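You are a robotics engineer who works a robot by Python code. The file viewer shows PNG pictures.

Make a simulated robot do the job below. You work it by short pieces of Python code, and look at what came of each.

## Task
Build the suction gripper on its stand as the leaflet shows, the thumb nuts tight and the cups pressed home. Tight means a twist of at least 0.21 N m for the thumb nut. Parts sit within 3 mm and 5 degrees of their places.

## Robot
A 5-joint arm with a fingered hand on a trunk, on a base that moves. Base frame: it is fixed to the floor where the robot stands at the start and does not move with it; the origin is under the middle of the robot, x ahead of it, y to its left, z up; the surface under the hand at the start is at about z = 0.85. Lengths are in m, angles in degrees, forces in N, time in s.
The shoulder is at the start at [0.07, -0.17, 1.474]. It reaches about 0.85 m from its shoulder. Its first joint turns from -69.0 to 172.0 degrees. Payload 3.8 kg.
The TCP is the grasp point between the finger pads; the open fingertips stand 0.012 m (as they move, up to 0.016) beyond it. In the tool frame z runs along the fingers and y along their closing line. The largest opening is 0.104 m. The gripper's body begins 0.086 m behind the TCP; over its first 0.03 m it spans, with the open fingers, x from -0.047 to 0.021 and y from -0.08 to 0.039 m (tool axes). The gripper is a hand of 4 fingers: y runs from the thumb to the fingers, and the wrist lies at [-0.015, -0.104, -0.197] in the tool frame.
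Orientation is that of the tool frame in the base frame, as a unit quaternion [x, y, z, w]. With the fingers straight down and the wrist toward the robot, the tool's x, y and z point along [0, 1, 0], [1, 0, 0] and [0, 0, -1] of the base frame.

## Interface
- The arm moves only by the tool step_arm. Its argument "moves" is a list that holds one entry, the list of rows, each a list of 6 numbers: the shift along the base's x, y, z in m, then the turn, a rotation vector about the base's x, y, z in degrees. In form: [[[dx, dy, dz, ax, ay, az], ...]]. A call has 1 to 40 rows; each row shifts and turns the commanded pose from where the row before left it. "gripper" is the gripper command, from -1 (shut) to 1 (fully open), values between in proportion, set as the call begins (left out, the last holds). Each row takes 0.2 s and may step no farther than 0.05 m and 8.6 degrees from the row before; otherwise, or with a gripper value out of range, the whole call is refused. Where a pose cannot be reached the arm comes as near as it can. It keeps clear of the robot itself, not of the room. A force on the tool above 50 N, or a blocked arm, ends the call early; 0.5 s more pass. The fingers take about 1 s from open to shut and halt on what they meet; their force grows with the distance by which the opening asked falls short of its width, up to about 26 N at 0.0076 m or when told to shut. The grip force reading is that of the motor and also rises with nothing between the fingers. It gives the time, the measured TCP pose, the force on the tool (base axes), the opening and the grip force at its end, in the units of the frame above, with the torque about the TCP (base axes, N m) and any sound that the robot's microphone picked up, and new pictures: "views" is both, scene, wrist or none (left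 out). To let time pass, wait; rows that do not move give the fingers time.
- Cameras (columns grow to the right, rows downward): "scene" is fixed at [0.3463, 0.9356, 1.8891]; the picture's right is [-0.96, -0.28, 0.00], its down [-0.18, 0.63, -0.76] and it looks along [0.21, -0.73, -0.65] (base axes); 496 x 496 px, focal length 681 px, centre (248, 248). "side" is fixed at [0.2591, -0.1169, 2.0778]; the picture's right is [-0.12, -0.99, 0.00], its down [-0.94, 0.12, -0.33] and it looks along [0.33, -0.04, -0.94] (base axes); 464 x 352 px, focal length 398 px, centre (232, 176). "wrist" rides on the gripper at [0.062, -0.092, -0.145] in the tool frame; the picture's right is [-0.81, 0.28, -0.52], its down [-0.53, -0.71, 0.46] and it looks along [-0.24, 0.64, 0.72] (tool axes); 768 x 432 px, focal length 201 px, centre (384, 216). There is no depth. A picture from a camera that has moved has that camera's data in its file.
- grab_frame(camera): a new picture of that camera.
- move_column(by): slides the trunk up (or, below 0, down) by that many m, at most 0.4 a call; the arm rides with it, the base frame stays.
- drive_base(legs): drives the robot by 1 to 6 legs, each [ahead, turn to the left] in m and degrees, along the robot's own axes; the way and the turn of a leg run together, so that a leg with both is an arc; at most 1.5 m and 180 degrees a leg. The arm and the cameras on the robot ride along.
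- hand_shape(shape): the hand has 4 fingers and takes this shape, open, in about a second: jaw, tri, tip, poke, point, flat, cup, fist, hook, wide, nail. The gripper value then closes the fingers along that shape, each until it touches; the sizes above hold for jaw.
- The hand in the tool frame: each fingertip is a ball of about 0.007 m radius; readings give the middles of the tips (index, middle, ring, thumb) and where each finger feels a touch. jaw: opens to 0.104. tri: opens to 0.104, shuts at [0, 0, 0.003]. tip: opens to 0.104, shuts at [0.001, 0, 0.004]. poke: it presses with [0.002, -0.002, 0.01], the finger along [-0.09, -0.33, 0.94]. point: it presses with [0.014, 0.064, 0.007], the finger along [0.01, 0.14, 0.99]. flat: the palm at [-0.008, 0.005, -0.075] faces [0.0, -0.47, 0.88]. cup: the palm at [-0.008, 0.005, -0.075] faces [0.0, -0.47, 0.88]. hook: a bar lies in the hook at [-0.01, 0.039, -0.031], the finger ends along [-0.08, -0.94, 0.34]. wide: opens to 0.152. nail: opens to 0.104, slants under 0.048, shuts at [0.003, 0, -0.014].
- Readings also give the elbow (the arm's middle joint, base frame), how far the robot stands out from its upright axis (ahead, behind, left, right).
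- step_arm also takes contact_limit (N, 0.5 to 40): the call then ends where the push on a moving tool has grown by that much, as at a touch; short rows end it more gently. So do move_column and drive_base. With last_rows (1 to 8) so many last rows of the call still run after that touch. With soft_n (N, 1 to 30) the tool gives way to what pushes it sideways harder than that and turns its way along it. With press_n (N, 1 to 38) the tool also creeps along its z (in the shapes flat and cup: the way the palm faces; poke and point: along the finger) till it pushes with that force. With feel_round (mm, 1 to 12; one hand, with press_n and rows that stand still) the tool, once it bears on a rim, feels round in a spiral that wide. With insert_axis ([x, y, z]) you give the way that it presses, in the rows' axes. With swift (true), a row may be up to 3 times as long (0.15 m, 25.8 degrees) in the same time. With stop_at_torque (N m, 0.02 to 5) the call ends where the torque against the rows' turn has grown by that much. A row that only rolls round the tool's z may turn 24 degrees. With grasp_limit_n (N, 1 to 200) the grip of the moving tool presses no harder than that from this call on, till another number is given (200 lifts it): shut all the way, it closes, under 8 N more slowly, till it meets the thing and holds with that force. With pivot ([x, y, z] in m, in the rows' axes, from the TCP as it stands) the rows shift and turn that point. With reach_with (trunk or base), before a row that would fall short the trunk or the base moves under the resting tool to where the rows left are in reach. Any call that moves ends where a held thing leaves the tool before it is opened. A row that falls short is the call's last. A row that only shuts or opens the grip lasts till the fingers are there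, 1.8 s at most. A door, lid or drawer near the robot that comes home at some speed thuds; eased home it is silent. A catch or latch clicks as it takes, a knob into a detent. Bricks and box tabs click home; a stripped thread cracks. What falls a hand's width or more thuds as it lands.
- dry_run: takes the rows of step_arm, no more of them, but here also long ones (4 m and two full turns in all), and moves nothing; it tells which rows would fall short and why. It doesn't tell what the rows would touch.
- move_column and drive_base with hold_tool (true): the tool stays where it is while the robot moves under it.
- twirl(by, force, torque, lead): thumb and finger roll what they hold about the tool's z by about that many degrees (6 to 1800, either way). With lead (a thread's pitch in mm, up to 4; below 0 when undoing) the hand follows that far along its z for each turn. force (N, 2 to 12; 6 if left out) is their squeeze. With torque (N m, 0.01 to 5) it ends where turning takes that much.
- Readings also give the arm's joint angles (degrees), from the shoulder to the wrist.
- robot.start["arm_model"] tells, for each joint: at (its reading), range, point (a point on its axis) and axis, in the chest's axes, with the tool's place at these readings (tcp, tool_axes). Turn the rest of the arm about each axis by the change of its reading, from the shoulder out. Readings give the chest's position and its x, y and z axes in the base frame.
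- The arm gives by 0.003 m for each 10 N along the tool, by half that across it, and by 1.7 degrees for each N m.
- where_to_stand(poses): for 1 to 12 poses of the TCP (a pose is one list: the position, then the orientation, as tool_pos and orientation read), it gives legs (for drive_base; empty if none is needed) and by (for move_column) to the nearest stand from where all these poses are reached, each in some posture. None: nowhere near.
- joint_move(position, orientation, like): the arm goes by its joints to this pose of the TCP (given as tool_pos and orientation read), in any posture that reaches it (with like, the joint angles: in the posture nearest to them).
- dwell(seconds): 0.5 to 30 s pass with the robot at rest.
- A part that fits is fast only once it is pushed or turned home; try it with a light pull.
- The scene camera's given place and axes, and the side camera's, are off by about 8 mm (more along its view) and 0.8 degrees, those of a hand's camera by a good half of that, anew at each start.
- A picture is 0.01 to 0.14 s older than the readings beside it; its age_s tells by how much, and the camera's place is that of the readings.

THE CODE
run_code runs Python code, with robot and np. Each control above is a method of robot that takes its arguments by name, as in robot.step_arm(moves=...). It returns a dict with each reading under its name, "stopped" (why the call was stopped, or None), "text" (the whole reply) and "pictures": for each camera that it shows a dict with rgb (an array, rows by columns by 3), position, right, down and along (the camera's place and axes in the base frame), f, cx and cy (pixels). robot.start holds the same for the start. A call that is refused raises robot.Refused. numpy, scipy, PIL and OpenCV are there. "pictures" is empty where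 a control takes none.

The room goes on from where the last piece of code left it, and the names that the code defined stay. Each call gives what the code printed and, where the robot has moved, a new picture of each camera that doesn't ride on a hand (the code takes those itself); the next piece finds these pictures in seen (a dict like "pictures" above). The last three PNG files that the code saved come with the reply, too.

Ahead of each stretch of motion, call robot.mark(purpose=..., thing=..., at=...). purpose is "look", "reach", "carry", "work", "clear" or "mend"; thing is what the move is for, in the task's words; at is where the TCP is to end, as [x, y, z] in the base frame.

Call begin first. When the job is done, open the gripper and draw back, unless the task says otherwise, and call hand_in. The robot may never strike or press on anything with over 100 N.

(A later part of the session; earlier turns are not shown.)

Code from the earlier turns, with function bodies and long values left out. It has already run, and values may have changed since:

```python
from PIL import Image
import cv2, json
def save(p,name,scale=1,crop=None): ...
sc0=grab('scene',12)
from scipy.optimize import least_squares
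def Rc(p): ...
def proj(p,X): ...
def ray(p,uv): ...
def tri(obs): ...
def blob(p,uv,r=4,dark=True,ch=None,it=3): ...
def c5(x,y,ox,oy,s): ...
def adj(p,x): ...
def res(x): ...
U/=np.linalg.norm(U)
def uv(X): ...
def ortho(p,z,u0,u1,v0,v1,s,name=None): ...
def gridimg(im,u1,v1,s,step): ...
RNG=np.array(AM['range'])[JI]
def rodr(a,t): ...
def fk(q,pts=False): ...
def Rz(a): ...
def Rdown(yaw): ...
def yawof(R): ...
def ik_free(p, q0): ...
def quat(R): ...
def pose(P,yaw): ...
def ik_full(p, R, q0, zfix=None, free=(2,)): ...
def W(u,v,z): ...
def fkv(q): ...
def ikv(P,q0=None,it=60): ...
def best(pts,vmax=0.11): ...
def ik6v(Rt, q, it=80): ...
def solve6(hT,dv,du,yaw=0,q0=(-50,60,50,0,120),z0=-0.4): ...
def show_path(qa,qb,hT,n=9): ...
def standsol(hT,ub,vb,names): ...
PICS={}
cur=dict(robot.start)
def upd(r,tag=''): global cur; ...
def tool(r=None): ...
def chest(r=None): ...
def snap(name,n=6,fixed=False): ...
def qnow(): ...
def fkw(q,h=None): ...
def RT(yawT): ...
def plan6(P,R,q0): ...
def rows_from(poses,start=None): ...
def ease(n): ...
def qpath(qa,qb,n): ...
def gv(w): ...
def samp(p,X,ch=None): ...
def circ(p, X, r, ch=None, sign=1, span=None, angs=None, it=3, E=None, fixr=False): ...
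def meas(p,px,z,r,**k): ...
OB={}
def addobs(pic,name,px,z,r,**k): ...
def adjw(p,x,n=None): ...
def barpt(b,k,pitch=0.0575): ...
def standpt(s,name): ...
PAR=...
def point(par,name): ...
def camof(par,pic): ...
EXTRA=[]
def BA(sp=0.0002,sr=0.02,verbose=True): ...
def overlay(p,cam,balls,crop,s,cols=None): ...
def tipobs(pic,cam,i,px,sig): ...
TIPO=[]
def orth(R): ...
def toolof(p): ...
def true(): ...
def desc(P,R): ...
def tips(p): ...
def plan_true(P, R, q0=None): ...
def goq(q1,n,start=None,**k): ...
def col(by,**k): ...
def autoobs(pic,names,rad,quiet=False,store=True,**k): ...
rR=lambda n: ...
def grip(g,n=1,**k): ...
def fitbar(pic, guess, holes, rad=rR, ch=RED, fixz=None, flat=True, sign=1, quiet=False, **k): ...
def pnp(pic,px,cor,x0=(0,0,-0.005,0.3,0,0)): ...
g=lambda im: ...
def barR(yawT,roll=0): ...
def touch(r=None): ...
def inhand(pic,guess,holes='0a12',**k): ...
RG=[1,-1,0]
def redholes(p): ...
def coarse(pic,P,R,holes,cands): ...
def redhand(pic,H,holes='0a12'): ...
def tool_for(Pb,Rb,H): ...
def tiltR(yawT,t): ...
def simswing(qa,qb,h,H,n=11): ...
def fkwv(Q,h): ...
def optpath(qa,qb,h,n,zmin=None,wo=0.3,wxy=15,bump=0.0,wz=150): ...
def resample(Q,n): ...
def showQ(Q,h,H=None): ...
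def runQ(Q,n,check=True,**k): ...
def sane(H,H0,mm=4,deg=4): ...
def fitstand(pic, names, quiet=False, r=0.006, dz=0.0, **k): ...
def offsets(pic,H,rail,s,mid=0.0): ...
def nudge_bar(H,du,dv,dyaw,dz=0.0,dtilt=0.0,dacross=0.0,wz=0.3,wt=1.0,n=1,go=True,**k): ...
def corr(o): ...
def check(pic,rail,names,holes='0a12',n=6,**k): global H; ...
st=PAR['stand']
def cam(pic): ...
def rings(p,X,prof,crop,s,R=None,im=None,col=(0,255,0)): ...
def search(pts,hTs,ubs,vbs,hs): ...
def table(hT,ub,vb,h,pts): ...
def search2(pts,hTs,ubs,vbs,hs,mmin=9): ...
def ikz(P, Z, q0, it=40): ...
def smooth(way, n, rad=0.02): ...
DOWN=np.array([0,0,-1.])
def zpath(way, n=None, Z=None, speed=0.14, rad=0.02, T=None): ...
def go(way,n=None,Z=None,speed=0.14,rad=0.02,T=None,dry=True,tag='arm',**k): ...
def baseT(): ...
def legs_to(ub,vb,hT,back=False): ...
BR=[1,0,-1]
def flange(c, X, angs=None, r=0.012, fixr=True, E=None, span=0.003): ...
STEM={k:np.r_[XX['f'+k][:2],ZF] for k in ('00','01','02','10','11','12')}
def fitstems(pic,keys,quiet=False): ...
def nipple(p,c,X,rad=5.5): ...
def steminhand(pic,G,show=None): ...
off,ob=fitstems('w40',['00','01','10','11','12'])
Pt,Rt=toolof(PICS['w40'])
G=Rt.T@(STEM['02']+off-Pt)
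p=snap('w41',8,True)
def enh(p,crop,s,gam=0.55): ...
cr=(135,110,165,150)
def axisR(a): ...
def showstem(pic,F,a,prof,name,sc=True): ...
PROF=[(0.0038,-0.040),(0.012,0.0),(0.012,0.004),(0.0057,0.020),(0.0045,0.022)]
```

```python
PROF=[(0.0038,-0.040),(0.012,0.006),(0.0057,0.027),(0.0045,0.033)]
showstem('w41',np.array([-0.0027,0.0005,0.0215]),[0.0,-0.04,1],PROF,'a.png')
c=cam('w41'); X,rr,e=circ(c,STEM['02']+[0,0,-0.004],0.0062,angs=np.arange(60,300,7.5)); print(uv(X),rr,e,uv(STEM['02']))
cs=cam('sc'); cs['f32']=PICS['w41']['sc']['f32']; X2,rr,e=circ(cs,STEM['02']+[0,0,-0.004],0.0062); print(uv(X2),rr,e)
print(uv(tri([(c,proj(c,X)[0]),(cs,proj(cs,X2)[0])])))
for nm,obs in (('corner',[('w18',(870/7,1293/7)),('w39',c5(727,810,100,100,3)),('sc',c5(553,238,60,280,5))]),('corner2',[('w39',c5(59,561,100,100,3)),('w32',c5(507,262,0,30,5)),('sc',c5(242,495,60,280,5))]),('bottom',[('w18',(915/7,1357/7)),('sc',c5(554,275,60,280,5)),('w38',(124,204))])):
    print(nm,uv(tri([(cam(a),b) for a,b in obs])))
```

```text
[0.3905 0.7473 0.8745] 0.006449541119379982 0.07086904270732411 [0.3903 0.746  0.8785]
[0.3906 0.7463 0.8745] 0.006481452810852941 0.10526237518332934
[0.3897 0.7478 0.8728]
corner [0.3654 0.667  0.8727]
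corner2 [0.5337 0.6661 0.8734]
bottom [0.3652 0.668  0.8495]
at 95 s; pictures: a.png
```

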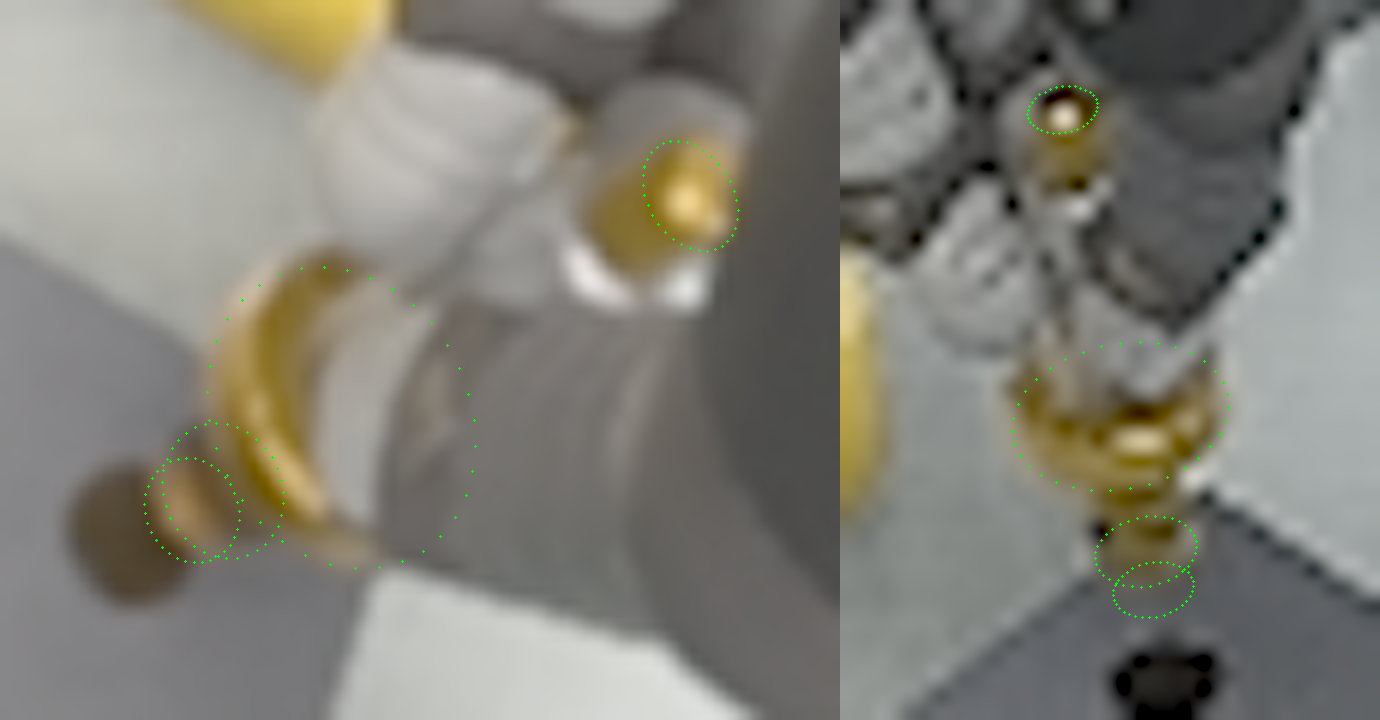

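```python
EZ=np.array([0,0,1.])
def ikz(P,Z,q0,pt=np.zeros(3),ax=EZ,it=40):
    c,A=chest(); A=orth(A); out=[]; q=np.array(q0,float)[None]
    for Pw,Zw in zip(P,Z):
        Pc=(Pw-c)@A; Zc=Zw@A
        for k in range(it):
            t,R,a,p=fkv(q); z=R[0]@ax; x=t[0]+R[0]@pt; e=np.r_[Pc-x,0.3*(Zc-z)]
            if np.linalg.norm(e)<1e-6: break
            J=np.stack([np.r_[np.cross(a[i,0],x-p[i,0]),0.3*np.cross(a[i,0],z)] for i in range(5)],1)
            dq=np.degrees(np.linalg.solve(J.T@J+1e-6*np.eye(5),J.T@e)); dq/=max(1,np.abs(dq).max()/6)
            q=np.clip(q+dq,RNG[:,0],RNG[:,1])
        assert np.linalg.norm(e)<3e-4,('IK fails',uv(Pw),q,e)
        out.append(q[0].copy())
    return np.array(out)
def zpath(way,n=None,Z=None,speed=0.14,rad=0.02,T=None,pt=np.zeros(3),ax=EZ):
    ax=np.array(ax,float)/np.linalg.norm(ax)
    Tp,TR=true() if T is None else T; q0=qnow(); Mp,Mr=fkw(q0); T0_=Tp+TR@pt; M0=Mp+Mr@pt
    way=[T0_]+[np.array(w) for w in way]; L=sum(np.linalg.norm(b-a) for a,b in zip(way,way[1:]))
    n=n or int(np.clip(np.ceil(L/speed/0.2),1,40)); P,s=smooth(way,n,rad)
    Z1=DOWN if Z is None else Z; Z1=Z1+(Mr@ax-TR@ax)
    Zs=Mr@ax+(Z1-Mr@ax)*s[:,None]; Zs/=np.linalg.norm(Zs,axis=1)[:,None]
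    Q=ikz(P+(M0-T0_),Zs,q0,pt,ax); Pm,Rm=fkwv(Q,chest()[0][2])
    return rows_from(list(zip(Pm,Rm)),(Mp,Mr)),Q
def go(way,n=None,Z=None,speed=0.14,rad=0.02,T=None,dry=True,tag='arm',pt=np.zeros(3),ax=EZ,**k):
    T=true() if T is None else T
    while True:
        rows,Q=zpath(way,n,Z,speed,rad,T,pt,ax); a=np.array(rows)
        if np.linalg.norm(a[:,:3],axis=1).max()<0.049 and np.linalg.norm(a[:,3:],axis=1).max()<8.4: break
        n=len(rows)+1
    if dry:
        t=robot.dry_run(moves=[rows])['text']
        if not t.startswith('every row'): print('DRY:',t); raise RuntimeError('not in reach')
    return upd(robot.step_arm(moves=[rows],**k),tag)
LT=0.027
F=np.array([-0.0023,0.0005,0.0215]); A=np.array([0.035,-0.04,1]); TIP=F+A/np.linalg.norm(A)*LT
def holept(nm): return standpt(PAR['stand'],nm)+[0,0,0.003]
X=holept('F2'); T=true(); t0=T[0]+T[1]@TIP
go([np.r_[t0[:2],0.975],np.r_[X[:2],0.975],X+[0,0,0.014]],speed=0.17,rad=0.025,pt=TIP,ax=A); touch()
p=snap('w42',8,True); save(p,'a.png',3,(100,100,550,432)); T=toolof(p); print(desc(*T),uv(T[0]+T[1]@TIP),uv(X))
PROF=[(0.0038,-0.040),(0.012,0.006),(0.0057,0.027)]
showstem('w42',F,A,PROF,'b.png')
```

```text
arm t=98.2 uvz [0.0071 0.6656 0.9968] yawT -52.55 tilt -1.83 2.54 F [0.3, 0.4, -1.0] w 0.0062 ff 5.1 q [ 39.9  32.3  53.2 -65.6  37.2] chest 1.3819 
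   touch [[0.0037, 0.002, 0.0037], [-0.0065, 0.0055, 0.0038], None, [-0.0016, -0.0085, 0.002]] {}
uvz [0.0075 0.6634 0.9969] yawT -52.59 tilt -1.68 2.55 [0.0046 0.6621 0.9485] [0.0056 0.6629 0.934 ]
at 98 s; pictures: scene, side, a.png, b.png
```

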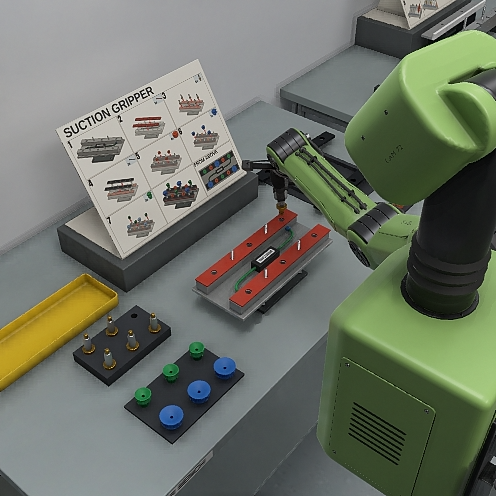

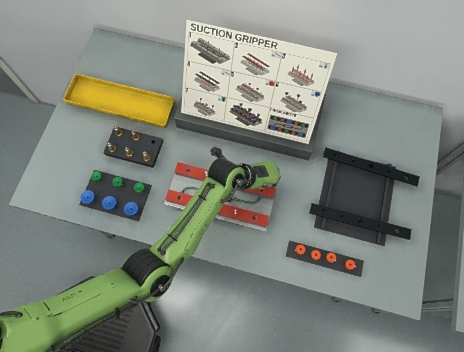

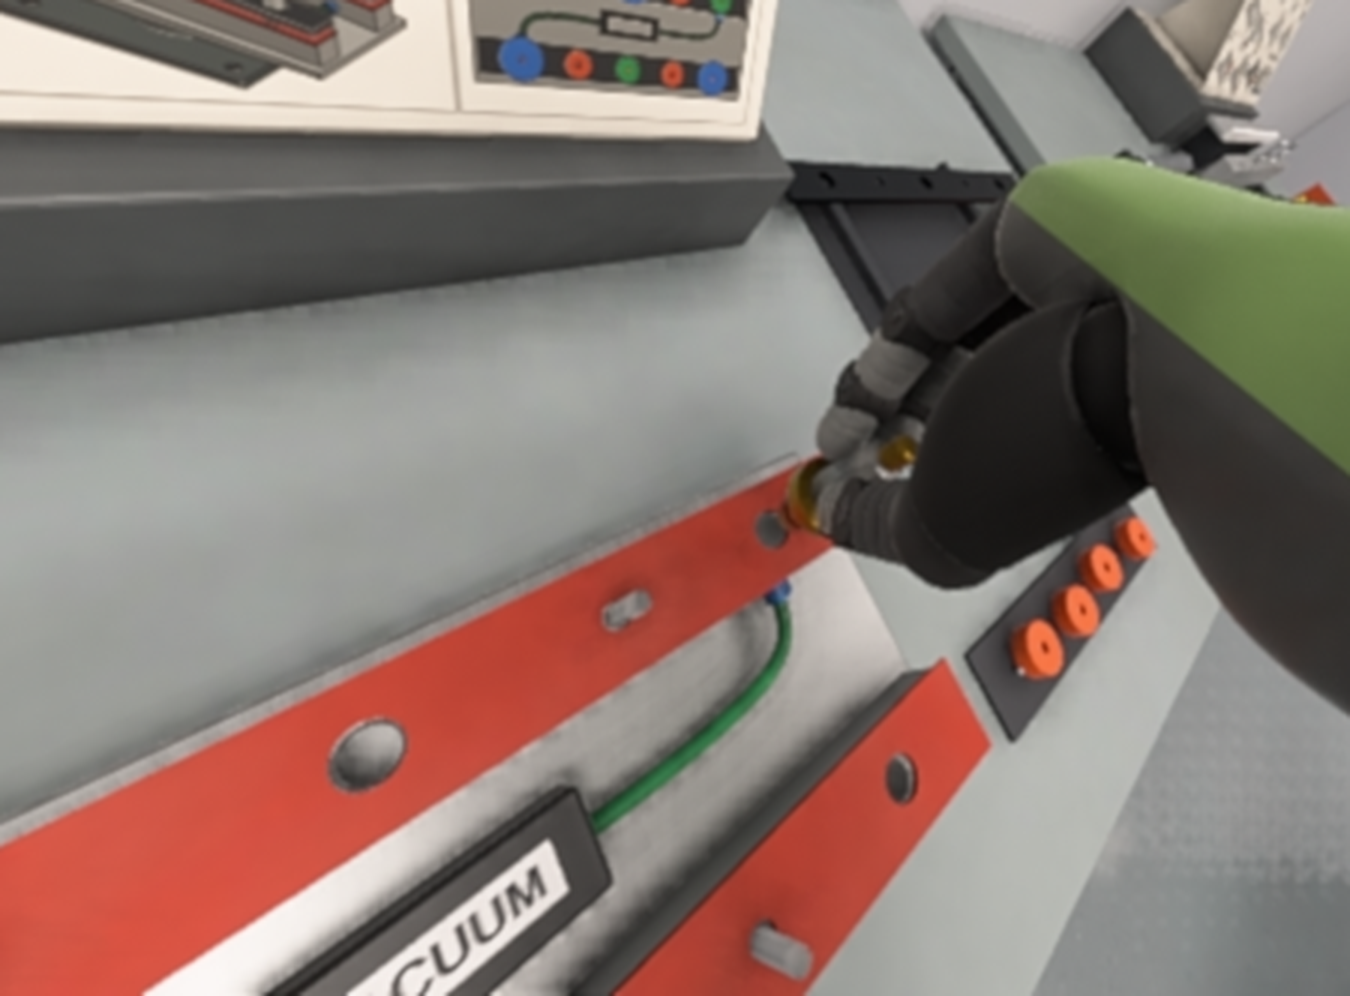

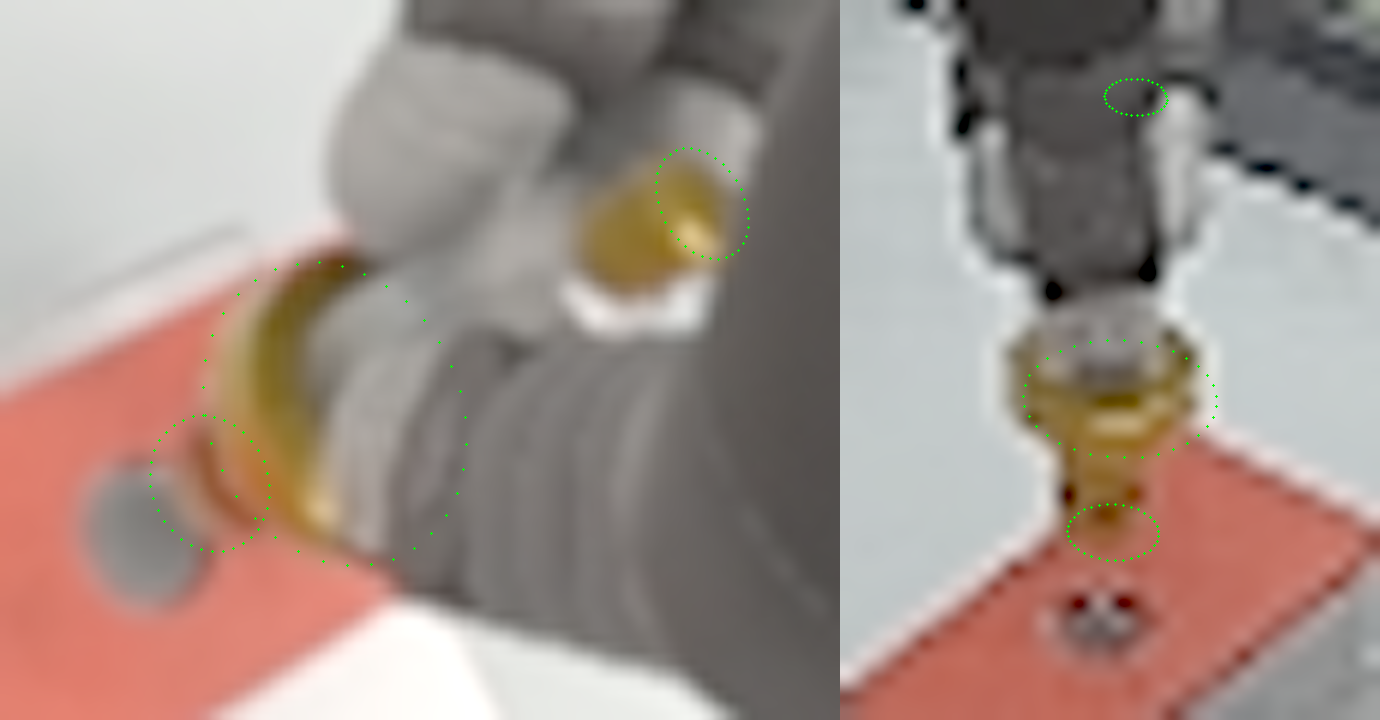

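```python
F=np.array([-0.0025,0.0010,0.0215]); A=np.array([0.0,0.0,1]); TIP=F+A/np.linalg.norm(A)*LT
showstem('w42',F,A,[(0.0038,-0.040),(0.012,0.006),(0.0055,0.024),(0.004,0.027)],'b.png')
steminhand('w42',F)
c=cam('w42')
for nm in ('F1','F2','N2'):
    X=holept(nm)-[0,0,0.0005]; X2,rr,e=circ(c,X,0.0064,ch=RG); print(nm,((uv(X2)-uv(X))*1000).round(2),round(rr*1000,2),round(e,2))
T=toolof(PICS['w42']); print('tip',uv(T[0]+T[1]@TIP),'hole',uv(holept('F2')))
```

```text
flange [-0.26 -0.61 21.5 ] e 0.44 nipple [ -2.96   1.03 -14.5 ] area 94
F1 [-1.54 -1.17  0.  ] 6.86 0.03
F2 [-2.14 -1.75  0.  ] 6.38 0.13
N2 [-3.78 -2.18  0.  ] 6.42 0.11
tip [0.0026 0.6622 0.9486] hole [0.0056 0.6629 0.934 ]
at 98 s; pictures: b.png
```

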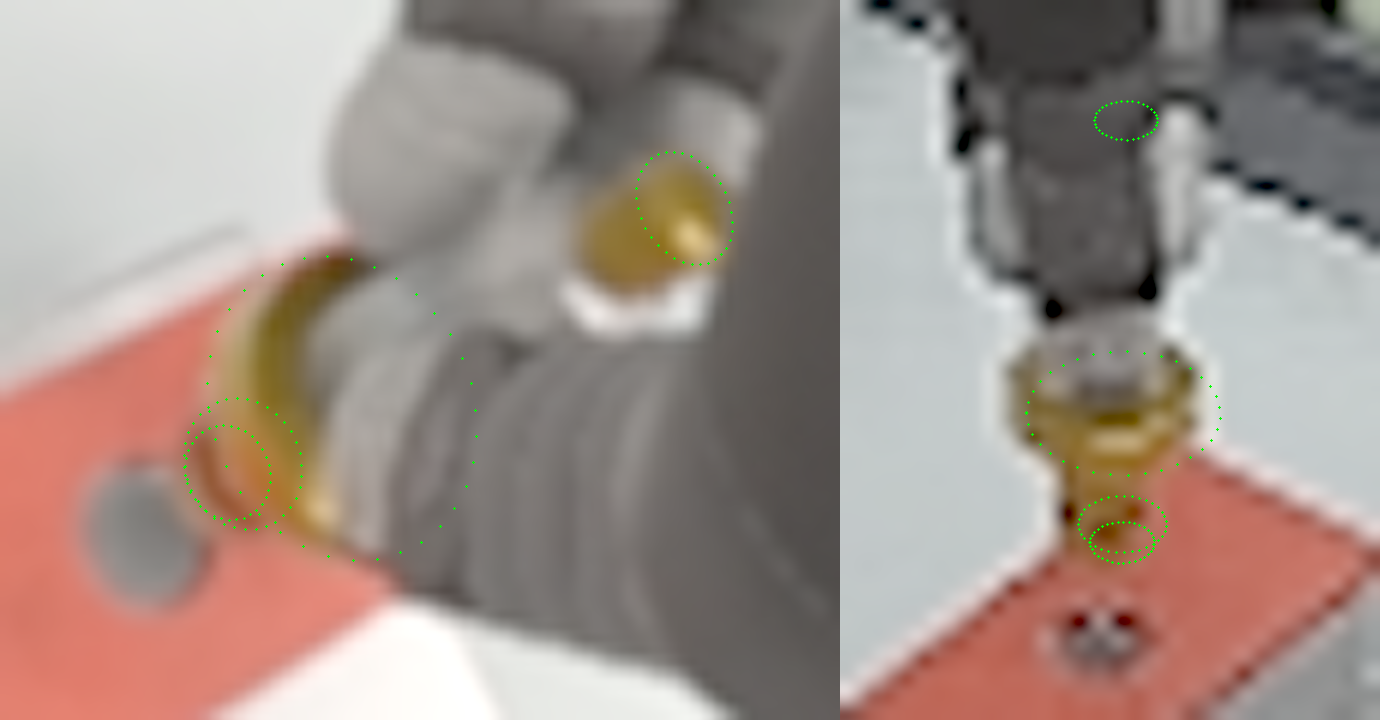

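```python
PAR['GF']=np.r_[uv(holept('F1')),0.136]; PAR['GN']=np.r_[uv(holept('N1')),0.136]
for k in STEM: PAR['f'+k]=STEM[k].copy()
def flobs(pic,keys):
    c=cam(pic)
    for k in keys:
        X,rr,e=flange(c,PAR['f'+k],fixr=False); OB[(pic,'f'+k)]=proj(c,X)[0]
flobs('w38',['02','12']); flobs('w39',list(STEM)); flobs('w40',['00','01','10','11','12']); flobs('w41',['00','01','10','11','12']); flobs('w18',['00','01','11','12']); flobs('w32',list(STEM))
g=lambda n:0.0063
autoobs('w38',['GF0','GF1','GN0','GN1','GN2'],g,quiet=True,ch=RG)
autoobs('w42',['GF1','GF2','GN2'],g,quiet=True,ch=RG)
autoobs('w37',['GF0','GN0','GN1','GN2'],g,quiet=True,ch=RG)
autoobs('w23',['GF0','GF1','GF2'],g,quiet=True,ch=RG); autoobs('w23',['N1'],0.0063,quiet=True)
autoobs('w32',['GF0'],g,quiet=True,ch=RG)
EXTRA.append(lambda par:np.r_[(par['GF'][2]-par['GN'][2])/0.0001,(par['GF'][2]-par['stand'][2]-0.0027)/0.0005,(par['GF'][:2]-uv(standpt(par['stand'],'F1'))[:2])/0.0004,(par['GN'][:2]-uv(standpt(par['stand'],'N1'))[:2])/0.0004])
EXTRA.append(lambda par:(lambda z:(z-z.mean())/0.0001)(np.array([par['f'+k][2] for k in STEM])))
CW_OLD=PAR['cw'].copy()
BA(sp=0.0007,sr=0.04); st=PAR['stand']
for pic,cam_,i,X,px in TIPO: print(pic,cam_,i,(proj(camof(PAR,cam_),X)[0]-px).round(1),end=' ')
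print([uv(PAR['f'+k]) for k in STEM])
```

```text
cost 50.25407966767732 n 428
sc rms 0.08 [] 
sd rms 0.07 [] 
w0 rms 0.05 [] [ 0.94  0.03 -0.05  0.03 -0.   -0.02]
w1 rms 0.05 [] [ 0.23 -0.01 -0.23  0.01 -0.01 -0.04]
w17 rms 0.04 [] [-0.18  1.19 -0.49  0.01  0.01  0.  ]
w18 rms 0.09 [] [-0.35 -1.36 -0.25 -0.02  0.02 -0.01]
w19 rms 0.10 [] [ 0.61 -0.5   0.67 -0.01 -0.   -0.02]
w2 rms 0.06 [] [-0.41 -0.45  0.25 -0.02  0.01 -0.  ]
w23 rms 0.05 [] [-0.72  0.11 -0.93  0.02  0.   -0.  ]
w24 rms 0.07 [] [ 1.03 -0.11  0.38 -0.01 -0.   -0.01]
w3 rms 0.06 [] [0.18 0.36 0.14 0.   0.   0.02]
w32 rms 0.07 [] [-0.12  0.26  0.45  0.05 -0.04  0.02]
w37 rms 0.06 [] [-0.05 -0.16 -1.03 -0.02  0.01  0.02]
w38 rms 0.07 [] [ 0.81  0.58  0.54 -0.    0.02  0.01]
w39 rms 0.04 [] [ 0.3  -1.28  0.22 -0.01 -0.    0.01]
w40 rms 0.04 [] [-0.06  0.01  0.12 -0.    0.    0.01]
w41 rms 0.05 [] [-1.14  0.16  0.31  0.    0.   -0.  ]
w42 rms 0.06 [] [ 0.81  0.31 -0.33  0.   -0.01 -0.  ]
stand [0.1204 0.6166 0.9319 0.1506 0.0574 0.0899] +- [0.0004 0.0005 0.0008 0.0515 0.0001 0.0001]
RA [-0.2596  0.7921  0.8691  0.1128] +- [0.0004 0.0006 0.0008 0.0692]
RB [-0.3106  0.7259  0.8691  4.4122] +- [0.0004 0.0006 0.0008 0.0745]
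cw [-0.0016 -0.0004  0.0102 -0.002  -0.0008  0.0071  0.0002] +- [0.0004 0.0005 0.0008 0.0009 0.0008 0.0007 0.0005]
csc [-0.0073  0.0008 -0.001  -0.0059  0.0015  0.0048] +- [0.0024 0.0016 0.0024 0.0011 0.0021 0.0011]
csd [ 0.0035 -0.0016 -0.0106 -0.0001 -0.004  -0.0003] +- [0.004  0.0033 0.0018 0.0026 0.0034 0.0012]
GF [ 0.1207  0.6616  0.935  -0.0726] +- [0.0004 0.0005 0.0008 0.074 ]
GN [0.119  0.5712 0.935  0.2046] +- [0.0005 0.0005 0.0008 0.073 ]
f00 [0.8848 0.1812 0.8792] +- [0.0007 0.0006 0.0009]
f01 [0.8616 0.1259 0.8791] +- [0.0007 0.0006 0.0009]
f02 [0.8384 0.0707 0.8792] +- [0.0006 0.0005 0.0008]
f10 [0.8296 0.2044 0.8791] +- [0.0007 0.0006 0.0009]
f11 [0.8065 0.149  0.8792] +- [0.0006 0.0006 0.0008]
f12 [0.7832 0.0937 0.8791] +- [0.0006 0.0005 0.0008]
w2 w2 0 [-0.5 -1. ] w2 w2 1 [-0.2 -0.3] w2 w2 3 [0.2 0.8] w1 w1 0 [0.2 0.7] w1 w1 1 [0.  0.4] w1 w1 2 [1.2 1.1] w2 sc 0 [-0.7 -0.4] w2 sc 3 [-0.4 -0.3] w1 sc 0 [0.2 0.2] w1 sc 3 [-0.5 -0.4] [array([0.5101, 0.7453, 0.8792]), array([0.4501, 0.7454, 0.8791]), array([0.3902, 0.7454, 0.8792]), array([0.5101, 0.6855, 0.8791]), array([0.4501, 0.6856, 0.8792]), array([0.39  , 0.6856, 0.8791])]
at 98 s; pictures: none, as the robot has not moved
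```

```python
for k in STEM: STEM[k]=PAR['f'+k].copy()
def recal(Xt,old,new):
    p=PICS['w42']; Pt,Rt=toolof(p); a=adjw(p,old); b=adjw(p,new)
    return Rt.T@(b['position']+Rc(b)@Rc(a).T@(Pt+Rt@Xt-a['position'])-Pt)
LT=0.029
F=recal(np.array([-0.0025,0.0010,0.0215]),CW_OLD,PAR['cw']); A=np.array([0,0,1.]); TIP=F+A*LT; print(F)
def fitg(pic,names,quiet=False):
    # shift of the map in this picture's frame, from the red strips' holes
    c=cam(pic); off=np.zeros(3); pts=np.array([point(PAR,'G'+n) for n in names])
    for it in range(2):
        ob=[];inf=[]
        for n,X in zip(names,pts):
            X2,rr,e=circ(c,X+off,0.0064,ch=RG); ob.append(proj(c,X2)[0]); inf.append('%s r%.2f e%.2f'%(n,rr*1000,e))
        ob=np.array(ob)
        so=least_squares(lambda x:np.r_[(proj(c,pts+x)-ob).ravel()/0.12,x[2]/0.0008],off,x_scale=1e-3,loss='soft_l1'); off=so.x
    if not quiet: print('  ',inf,(so.fun*0.12).round(2),'off',(uv(off)*1000).round(2))
    return off
def holept(nm): return 0.5*(standpt(PAR['stand'],nm)+[0,0,0.003]+point(PAR,'G'+nm))
p=snap('w43',6); off=fitg('w43',['F1','F2','N2']); T=toolof(p)
print('tip-hole',((uv(T[0]+T[1]@TIP)-uv(holept('F2')+off))*1000).round(2),'axis',uv(T[1]@A))
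```

```text
[-0.0021 -0.0002  0.0207]
   ['F1 r6.82 e0.04', 'F2 r6.34 e0.12', 'N2 r6.38 e0.10'] [ 0.02  0.01  0.02 -0.11 -0.07  0.07  0.05] off [-0.63 -0.65  0.34]
tip-hole [-1.4   0.8  12.01] axis [-0.0531  0.0037 -0.9986]
at 98 s; pictures: none, as the robot has not moved
```

```python
ZFRAC=[1.0]
def zpath(way,n=None,Z=None,speed=0.14,rad=0.02,T=None,pt=np.zeros(3),ax=EZ):
    ax=np.array(ax,float)/np.linalg.norm(ax)
    Tp,TR=true() if T is None else T; q0=qnow(); Mp,Mr=fkw(q0); T0_=Tp+TR@pt; M0=Mp+Mr@pt
    way=[T0_]+[np.array(w) for w in way]; L=sum(np.linalg.norm(b-a) for a,b in zip(way,way[1:]))
    n=n or int(np.clip(np.ceil(L/speed/0.2),1,40)); P,s=smooth(way,n,rad)
    Z1=DOWN if Z is None else Z; Z1=Z1+(Mr@ax-TR@ax)
    Zs=Mr@ax+(Z1-Mr@ax)*np.clip(s/ZFRAC[0],0,1)[:,None]; Zs/=np.linalg.norm(Zs,axis=1)[:,None]
    Q=ikz(P+(M0-T0_),Zs,q0,pt,ax); Pm,Rm=fkwv(Q,chest()[0][2])
    return rows_from(list(zip(Pm,Rm)),(Mp,Mr)),Q
def goz(way,zfrac=1.0,**k):
    ZFRAC[0]=zfrac
    try: return go(way,**k)
    finally: ZFRAC[0]=1.0
X=holept('F2')+off
goz([X+[0,0,0.005],X+[0,0,-0.0245]],zfrac=0.22,n=9,rad=0.002,T=T,pt=TIP,ax=A,contact_limit=3); touch()
p=snap('w44',6,True); off=fitg('w44',['F1','N2']); T=toolof(p)
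print('tip-hole',((uv(T[0]+T[1]@TIP)-uv(holept('F2')+off))*1000).round(2),'axis',uv(T[1]@A))
showstem('w44',F,A,[(0.0038,-0.040),(0.012,0.006)],'b.png')
```

```text
arm t=99.9 uvz [0.0043 0.6648 0.9808] yawT -56.16 tilt 0.00 0.00 F [0.4, 0.0, -0.5] w 0.0042 ff 6.2 q [ 42.4  31.6  46.7 -63.7  40. ] chest 1.3819 STOP:stopped in row 6: the force on the tool changed by as much as was asked; the commanded pose now lies on the row's line, as far along as the tool got
   touch [[0.004, 0.0027, 0.0033], [-0.0055, 0.0039, 0.0045], None, [-0.0008, -0.0079, 0.0023]] {}
   ['F1 r6.87 e0.03', 'N2 r6.37 e0.11'] [-0.01 -0.08  0.01  0.17 -0.04] off [-1.35  0.66 -0.24]
tip-hole [ 0.24  0.44 -4.27] axis [-0.0005  0.0009 -1.    ]
at 100 s; pictures: scene, side, b.png
```

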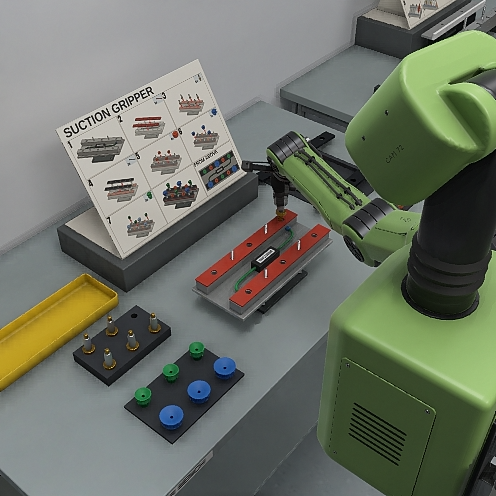

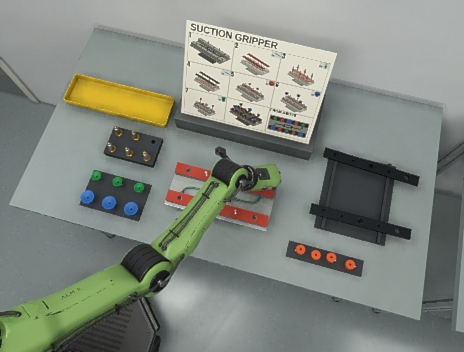

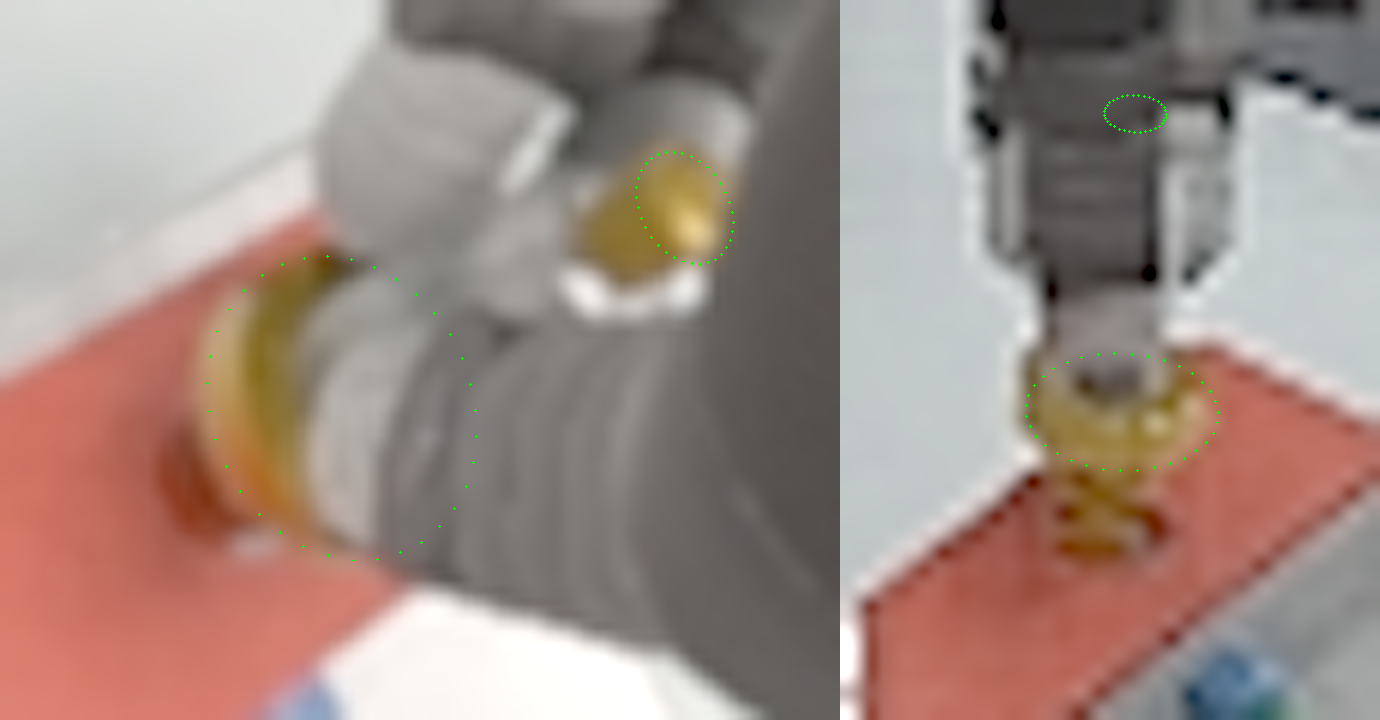

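```python
TIP2=TIP+np.array([0.0011,-0.0002,0]); X=holept('F2')+off; t0=T[0]+T[1]@TIP2
goz([np.r_[X[:2],t0[2]-0.0005],X+[0,0,-0.0245]],zfrac=0.2,n=7,rad=0.001,T=T,pt=TIP2,ax=A,contact_limit=4); touch()
p=snap('w45',6,True); off=fitg('w45',['F1','N2']); T=toolof(p)
print('tip-hole',((uv(T[0]+T[1]@TIP)-uv(holept('F2')+off))*1000).round(2),'axis',uv(T[1]@A))
showstem('w45',F,A,[(0.0038,-0.040),(0.012,0.006)],'b.png')
```

```text
arm t=101.1 uvz [0.0037 0.6638 0.9799] yawT -56.16 tilt -0.13 0.10 F [0.6, 0.2, 0.3] w 0.0047 ff 6.8 q [ 42.2  31.7  46.6 -63.4  40. ] chest 1.3819 STOP:stopped in row 3: the force on the tool changed by as much as was asked; the commanded pose now lies on the row's line, as far along as the tool got
   touch [[0.0024, 0.0026, 0.0039], [-0.0059, 0.0054, 0.0039], None, [-0.0011, -0.0072, 0.0035]] {}
   ['F1 r6.88 e0.05', 'N2 r6.37 e0.06'] [ 0.    0.09 -0.   -0.32 -0.  ] off [-0.34 -0.69 -0.02]
tip-hole [-0.9  -0.95 -5.71] axis [-0.0012 -0.0005 -1.    ]
at 101 s; pictures: scene, side, b.png
```

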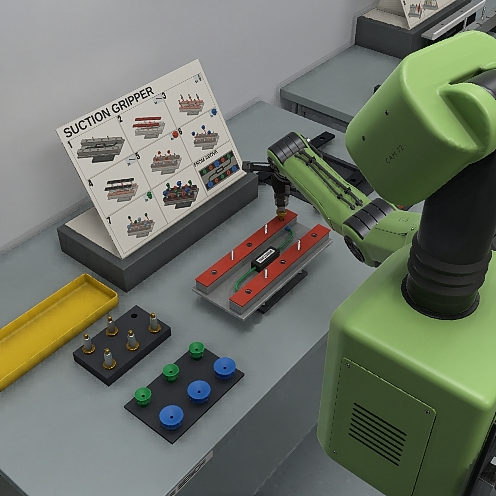

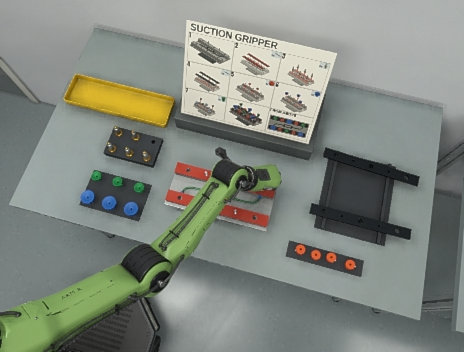

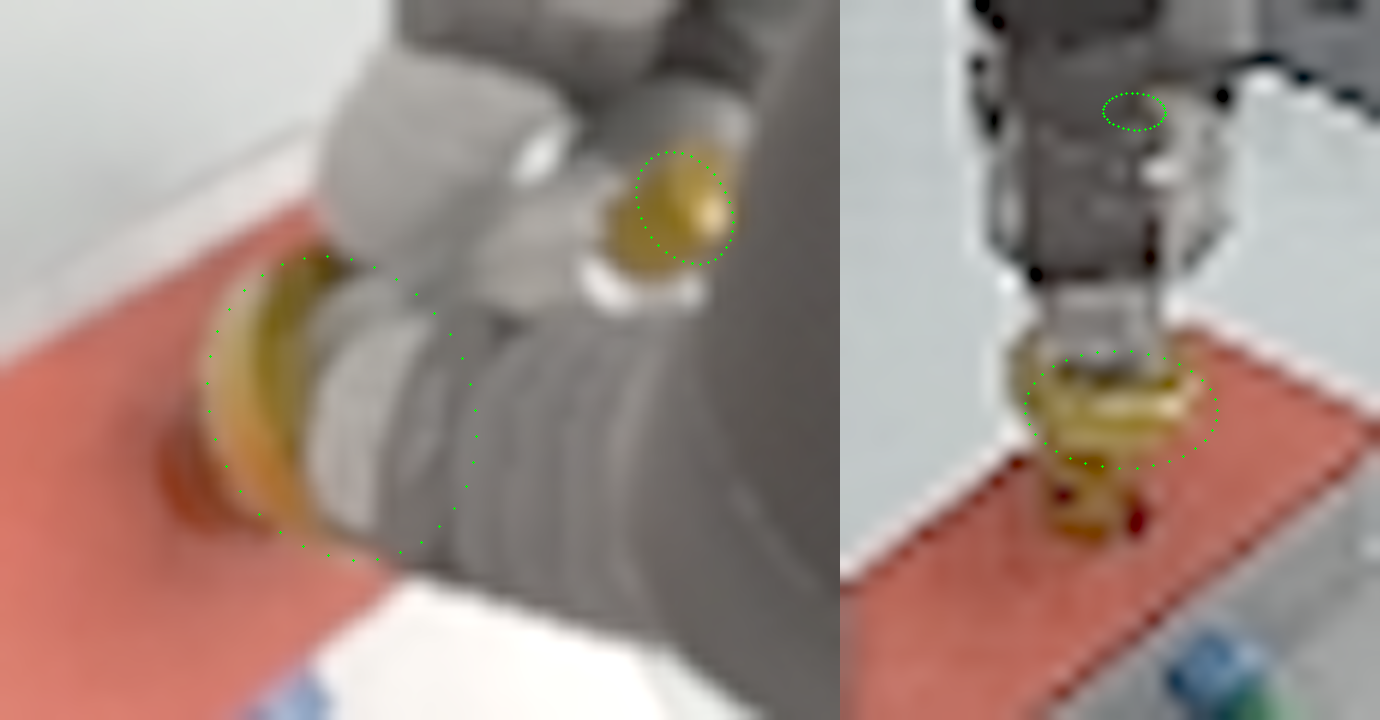

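```python
robot.mark(purpose='mend',thing='first stem, caught on the rim of its hole',at=list(map(float,tool()[0]+[0,0,0.006])))
go([true()[0]+[0,0,0.007]],n=2,gripper=-1,grasp_limit_n=14); touch(); print(cur['fingertips'])
p=snap('w46',10,True); off=fitg('w46',['F1','N2']); T=toolof(p)
print('tip-hole',((uv(T[0]+T[1]@TIP)-uv(holept('F2')+off))*1000).round(2),'axis',uv(T[1]@A))
showstem('w46',F,A,[(0.0038,-0.040),(0.012,0.006)],'b.png')
cr=(270,200,296,228); Image.fromarray(np.hstack([enh(PICS[k]['sc'],cr,14,0.8) for k in ('w42','w44','w45','w46')])).save('a.png')
```

```text
arm t=101.7 uvz [0.0039 0.6634 0.9867] yawT -56.75 tilt -0.24 0.09 F [0.0, 0.1, -0.9] w 0.0061 ff 9.7 q [ 42.   32.   48.3 -65.2  40.4] chest 1.3819 
   touch [[0.0037, 0.0034, 0.0027], [-0.0072, 0.0062, 0.004], None, [-0.0012, -0.0073, 0.0029]] {}
[[0.0077, 0.0051, 0.0027], [-0.0093, 0.0092, 0.004], [-0.0253, -0.005, -0.0646], [0.0002, -0.0117, 0.0019]]
   ['F1 r6.88 e0.06', 'N2 r6.36 e0.08'] [ 0.   -0.05 -0.01  0.09  0.05] off [-1.05  0.04  0.33]
tip-hole [-0.66 -1.42  1.37] axis [-0.0033  0.0005 -1.    ]
at 102 s; pictures: scene, side, b.png, a.png
```

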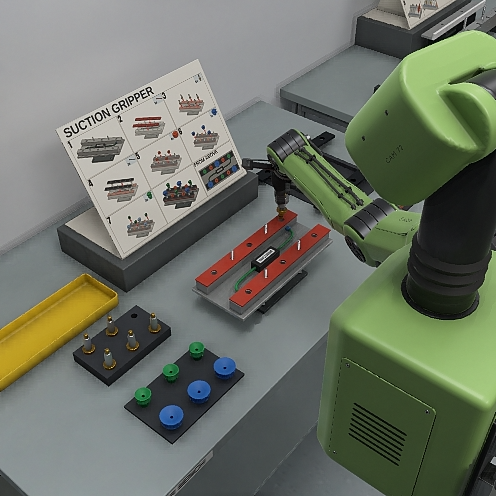

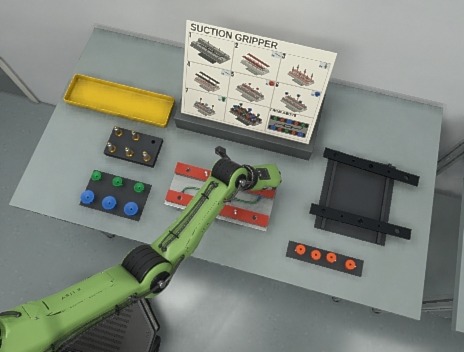

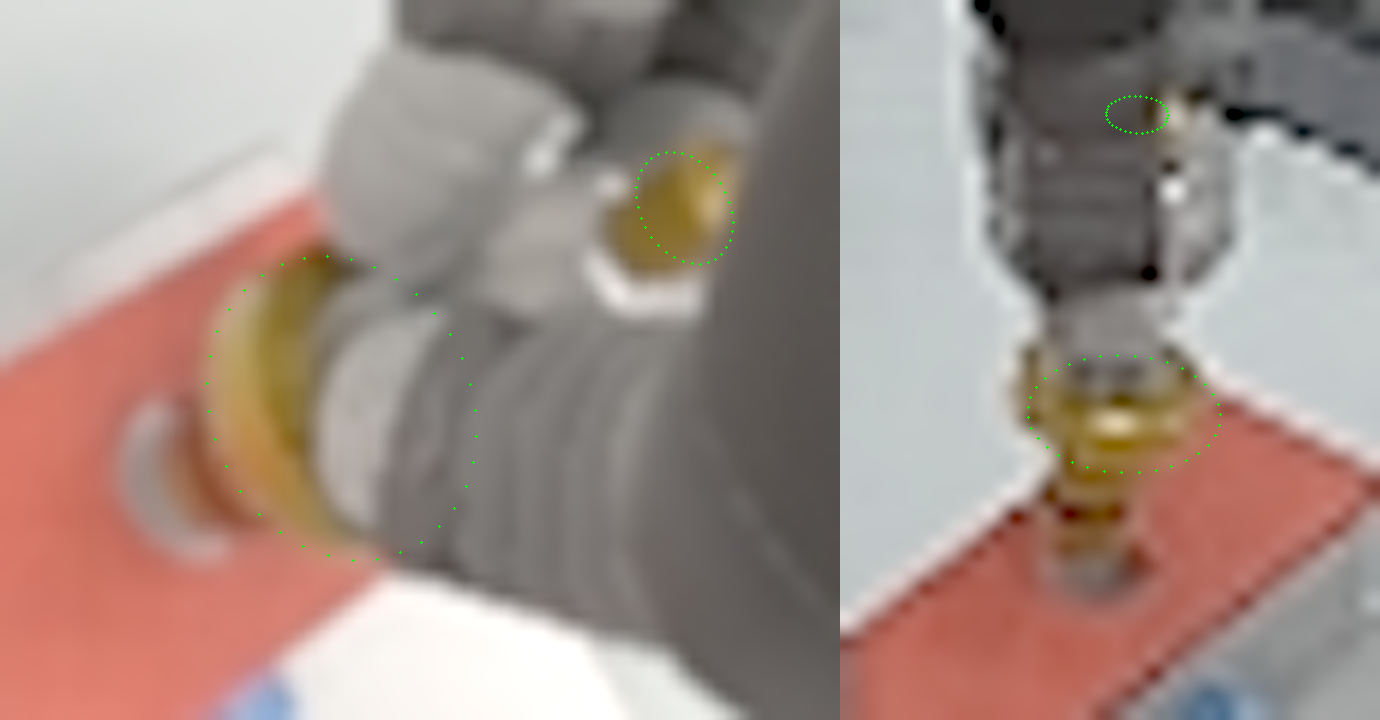

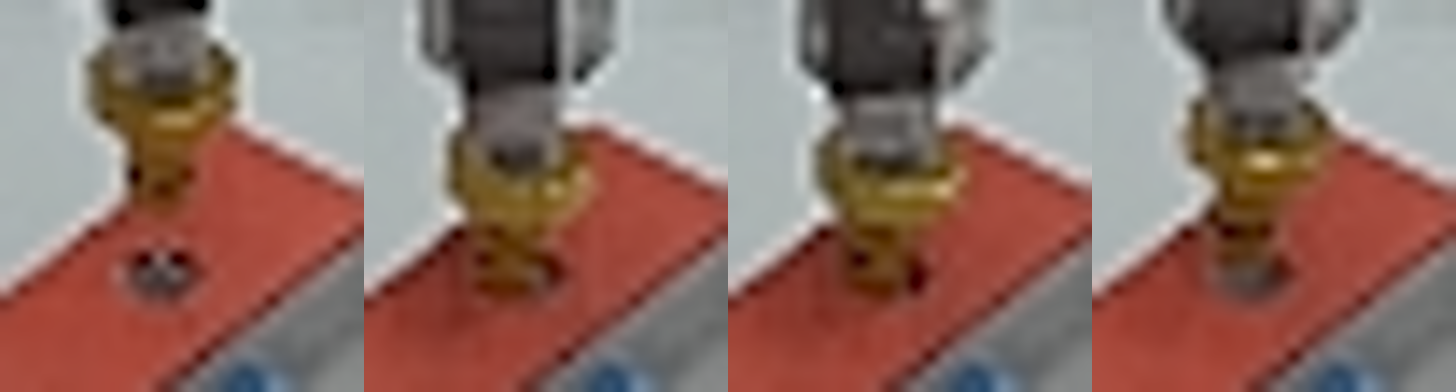

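```python
p=PICS['w46']; c=cam('w46'); cs=cam('sc'); Pt,Rt=toolof(p)
X=point(PAR,'GF2')+off
Xh,rr,e=circ(c,X,0.0064,ch=RG,angs=np.arange(20,200,6),fixr=True); print('hole',uv(Xh-X)*1000,e)
cr=(348,256,376,284)
for z in (0.045,):
    Xt=Pt+Rt@np.array([0.001,-0.001,z])
    Xt,rr,e=circ(c,Xt,0.0046,ch=BR,sign=-1,angs=np.arange(-110,20,6),fixr=True,E=Rt[:,:2].T,span=0.003); print(Rt.T@(Xt-Pt),e,uv(Xt-X)*1000)
im=rings(c,X,[(0.0064,0)],cr,28,im=enh(p,cr,28,0.7)); im=rings(c,Xt,[(0.0046,0)],cr,28,im=im,R=Rt,col=(0,0,255))
cs['f32']=p['sc']['f32']; Xs,rr,e=circ(dict(cs,f32=PICS['w42']['sc']['f32']),point(PAR,'GF2'),0.0064,ch=RG); print('scene hole',uv(Xs-point(PAR,'GF2'))*1000,rr)
cr=(274,208,290,224); im2=rings(cs,Xs,[(0.0064,0)],cr,49,im=enh(p['sc'],cr,49,0.7)); im2=rings(cs,Xs+(Xt-X),[(0.0046,0)],cr,49,im=im2,col=(0,0,255))
Image.fromarray(np.hstack([im,im2])).save('a.png')
```

```text
hole [ 0.8223 -0.3109  0.    ] 0.2485930386296664
[ 0.0003 -0.002   0.045 ] 0.02122373170508965 [ 2.0414 -0.2867  5.9925]
scene hole [0.1916 0.1176 0.    ] 0.006041650192453692
at 102 s; pictures: a.png
```

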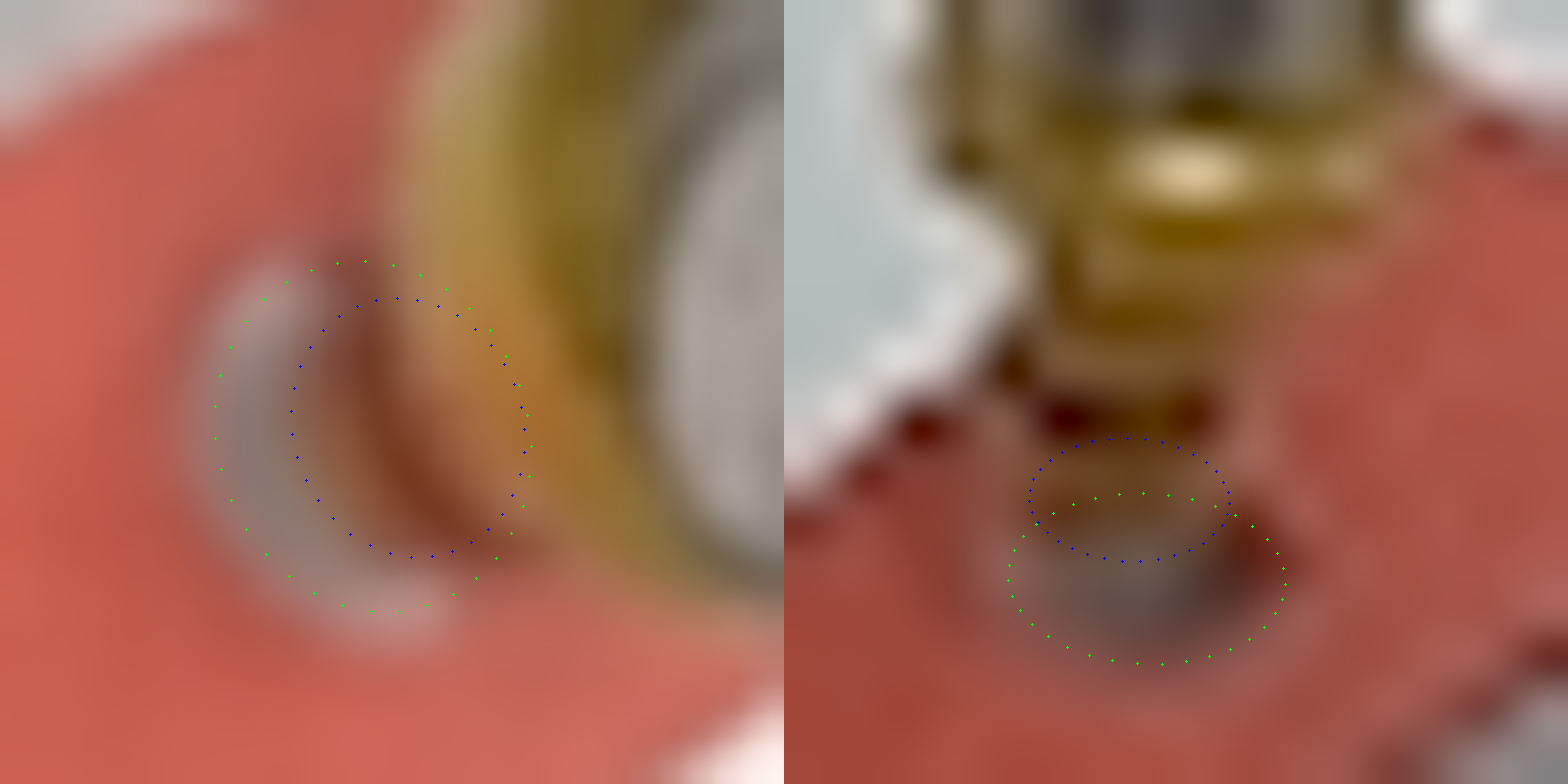

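```python
robot.mark(purpose='carry',thing='first stem',at=list(map(float,holept('F2')+[0,0,0.027])))
TIP=np.array([0.0003,-0.002,0.045]); A=np.array([0.062,-0.055,1]); A/=np.linalg.norm(A)
T=toolof(PICS['w46']); X=holept('F2')+off+0.0003*U
goz([X+[0,0,0.0035],X+[0,0,-0.0205]],zfrac=0.12,n=9,rad=0.001,T=T,pt=TIP,ax=A,contact_limit=4); touch()
p=snap('w47',6,True); off=fitg('w47',['F1','N2']); T=toolof(p)
print('tip-hole',((uv(T[0]+T[1]@TIP)-uv(holept('F2')+off))*1000).round(2),'axis',uv(T[1]@A))
showstem('w47',TIP-A*0.0245,A,[(0.0038,-0.040),(0.012,0.006)],'b.png')
```

```text
arm t=103.7 uvz [0.0049 0.6645 0.9602] yawT -47.27 tilt -3.64 2.85 F [0.3, -1.0, 0.6] w 0.0045 ff 9.7 q [ 39.6  31.1  46.6 -57.2  32.5] chest 1.3819 
   touch [[0.0034, 0.0022, 0.0024], [-0.0079, 0.006, 0.004], None, [-0.0022, -0.0064, 0.0027]] {}
   ['F1 r6.82 e0.03', 'N2 r6.35 e0.09'] [-0.02  0.08  0.03 -0.21 -0.07] off [-0.72 -0.61 -0.48]
tip-hole [ -0.67   0.16 -20.07] axis [ 0.0017 -0.005  -1.    ]
at 104 s; pictures: scene, side, b.png
```

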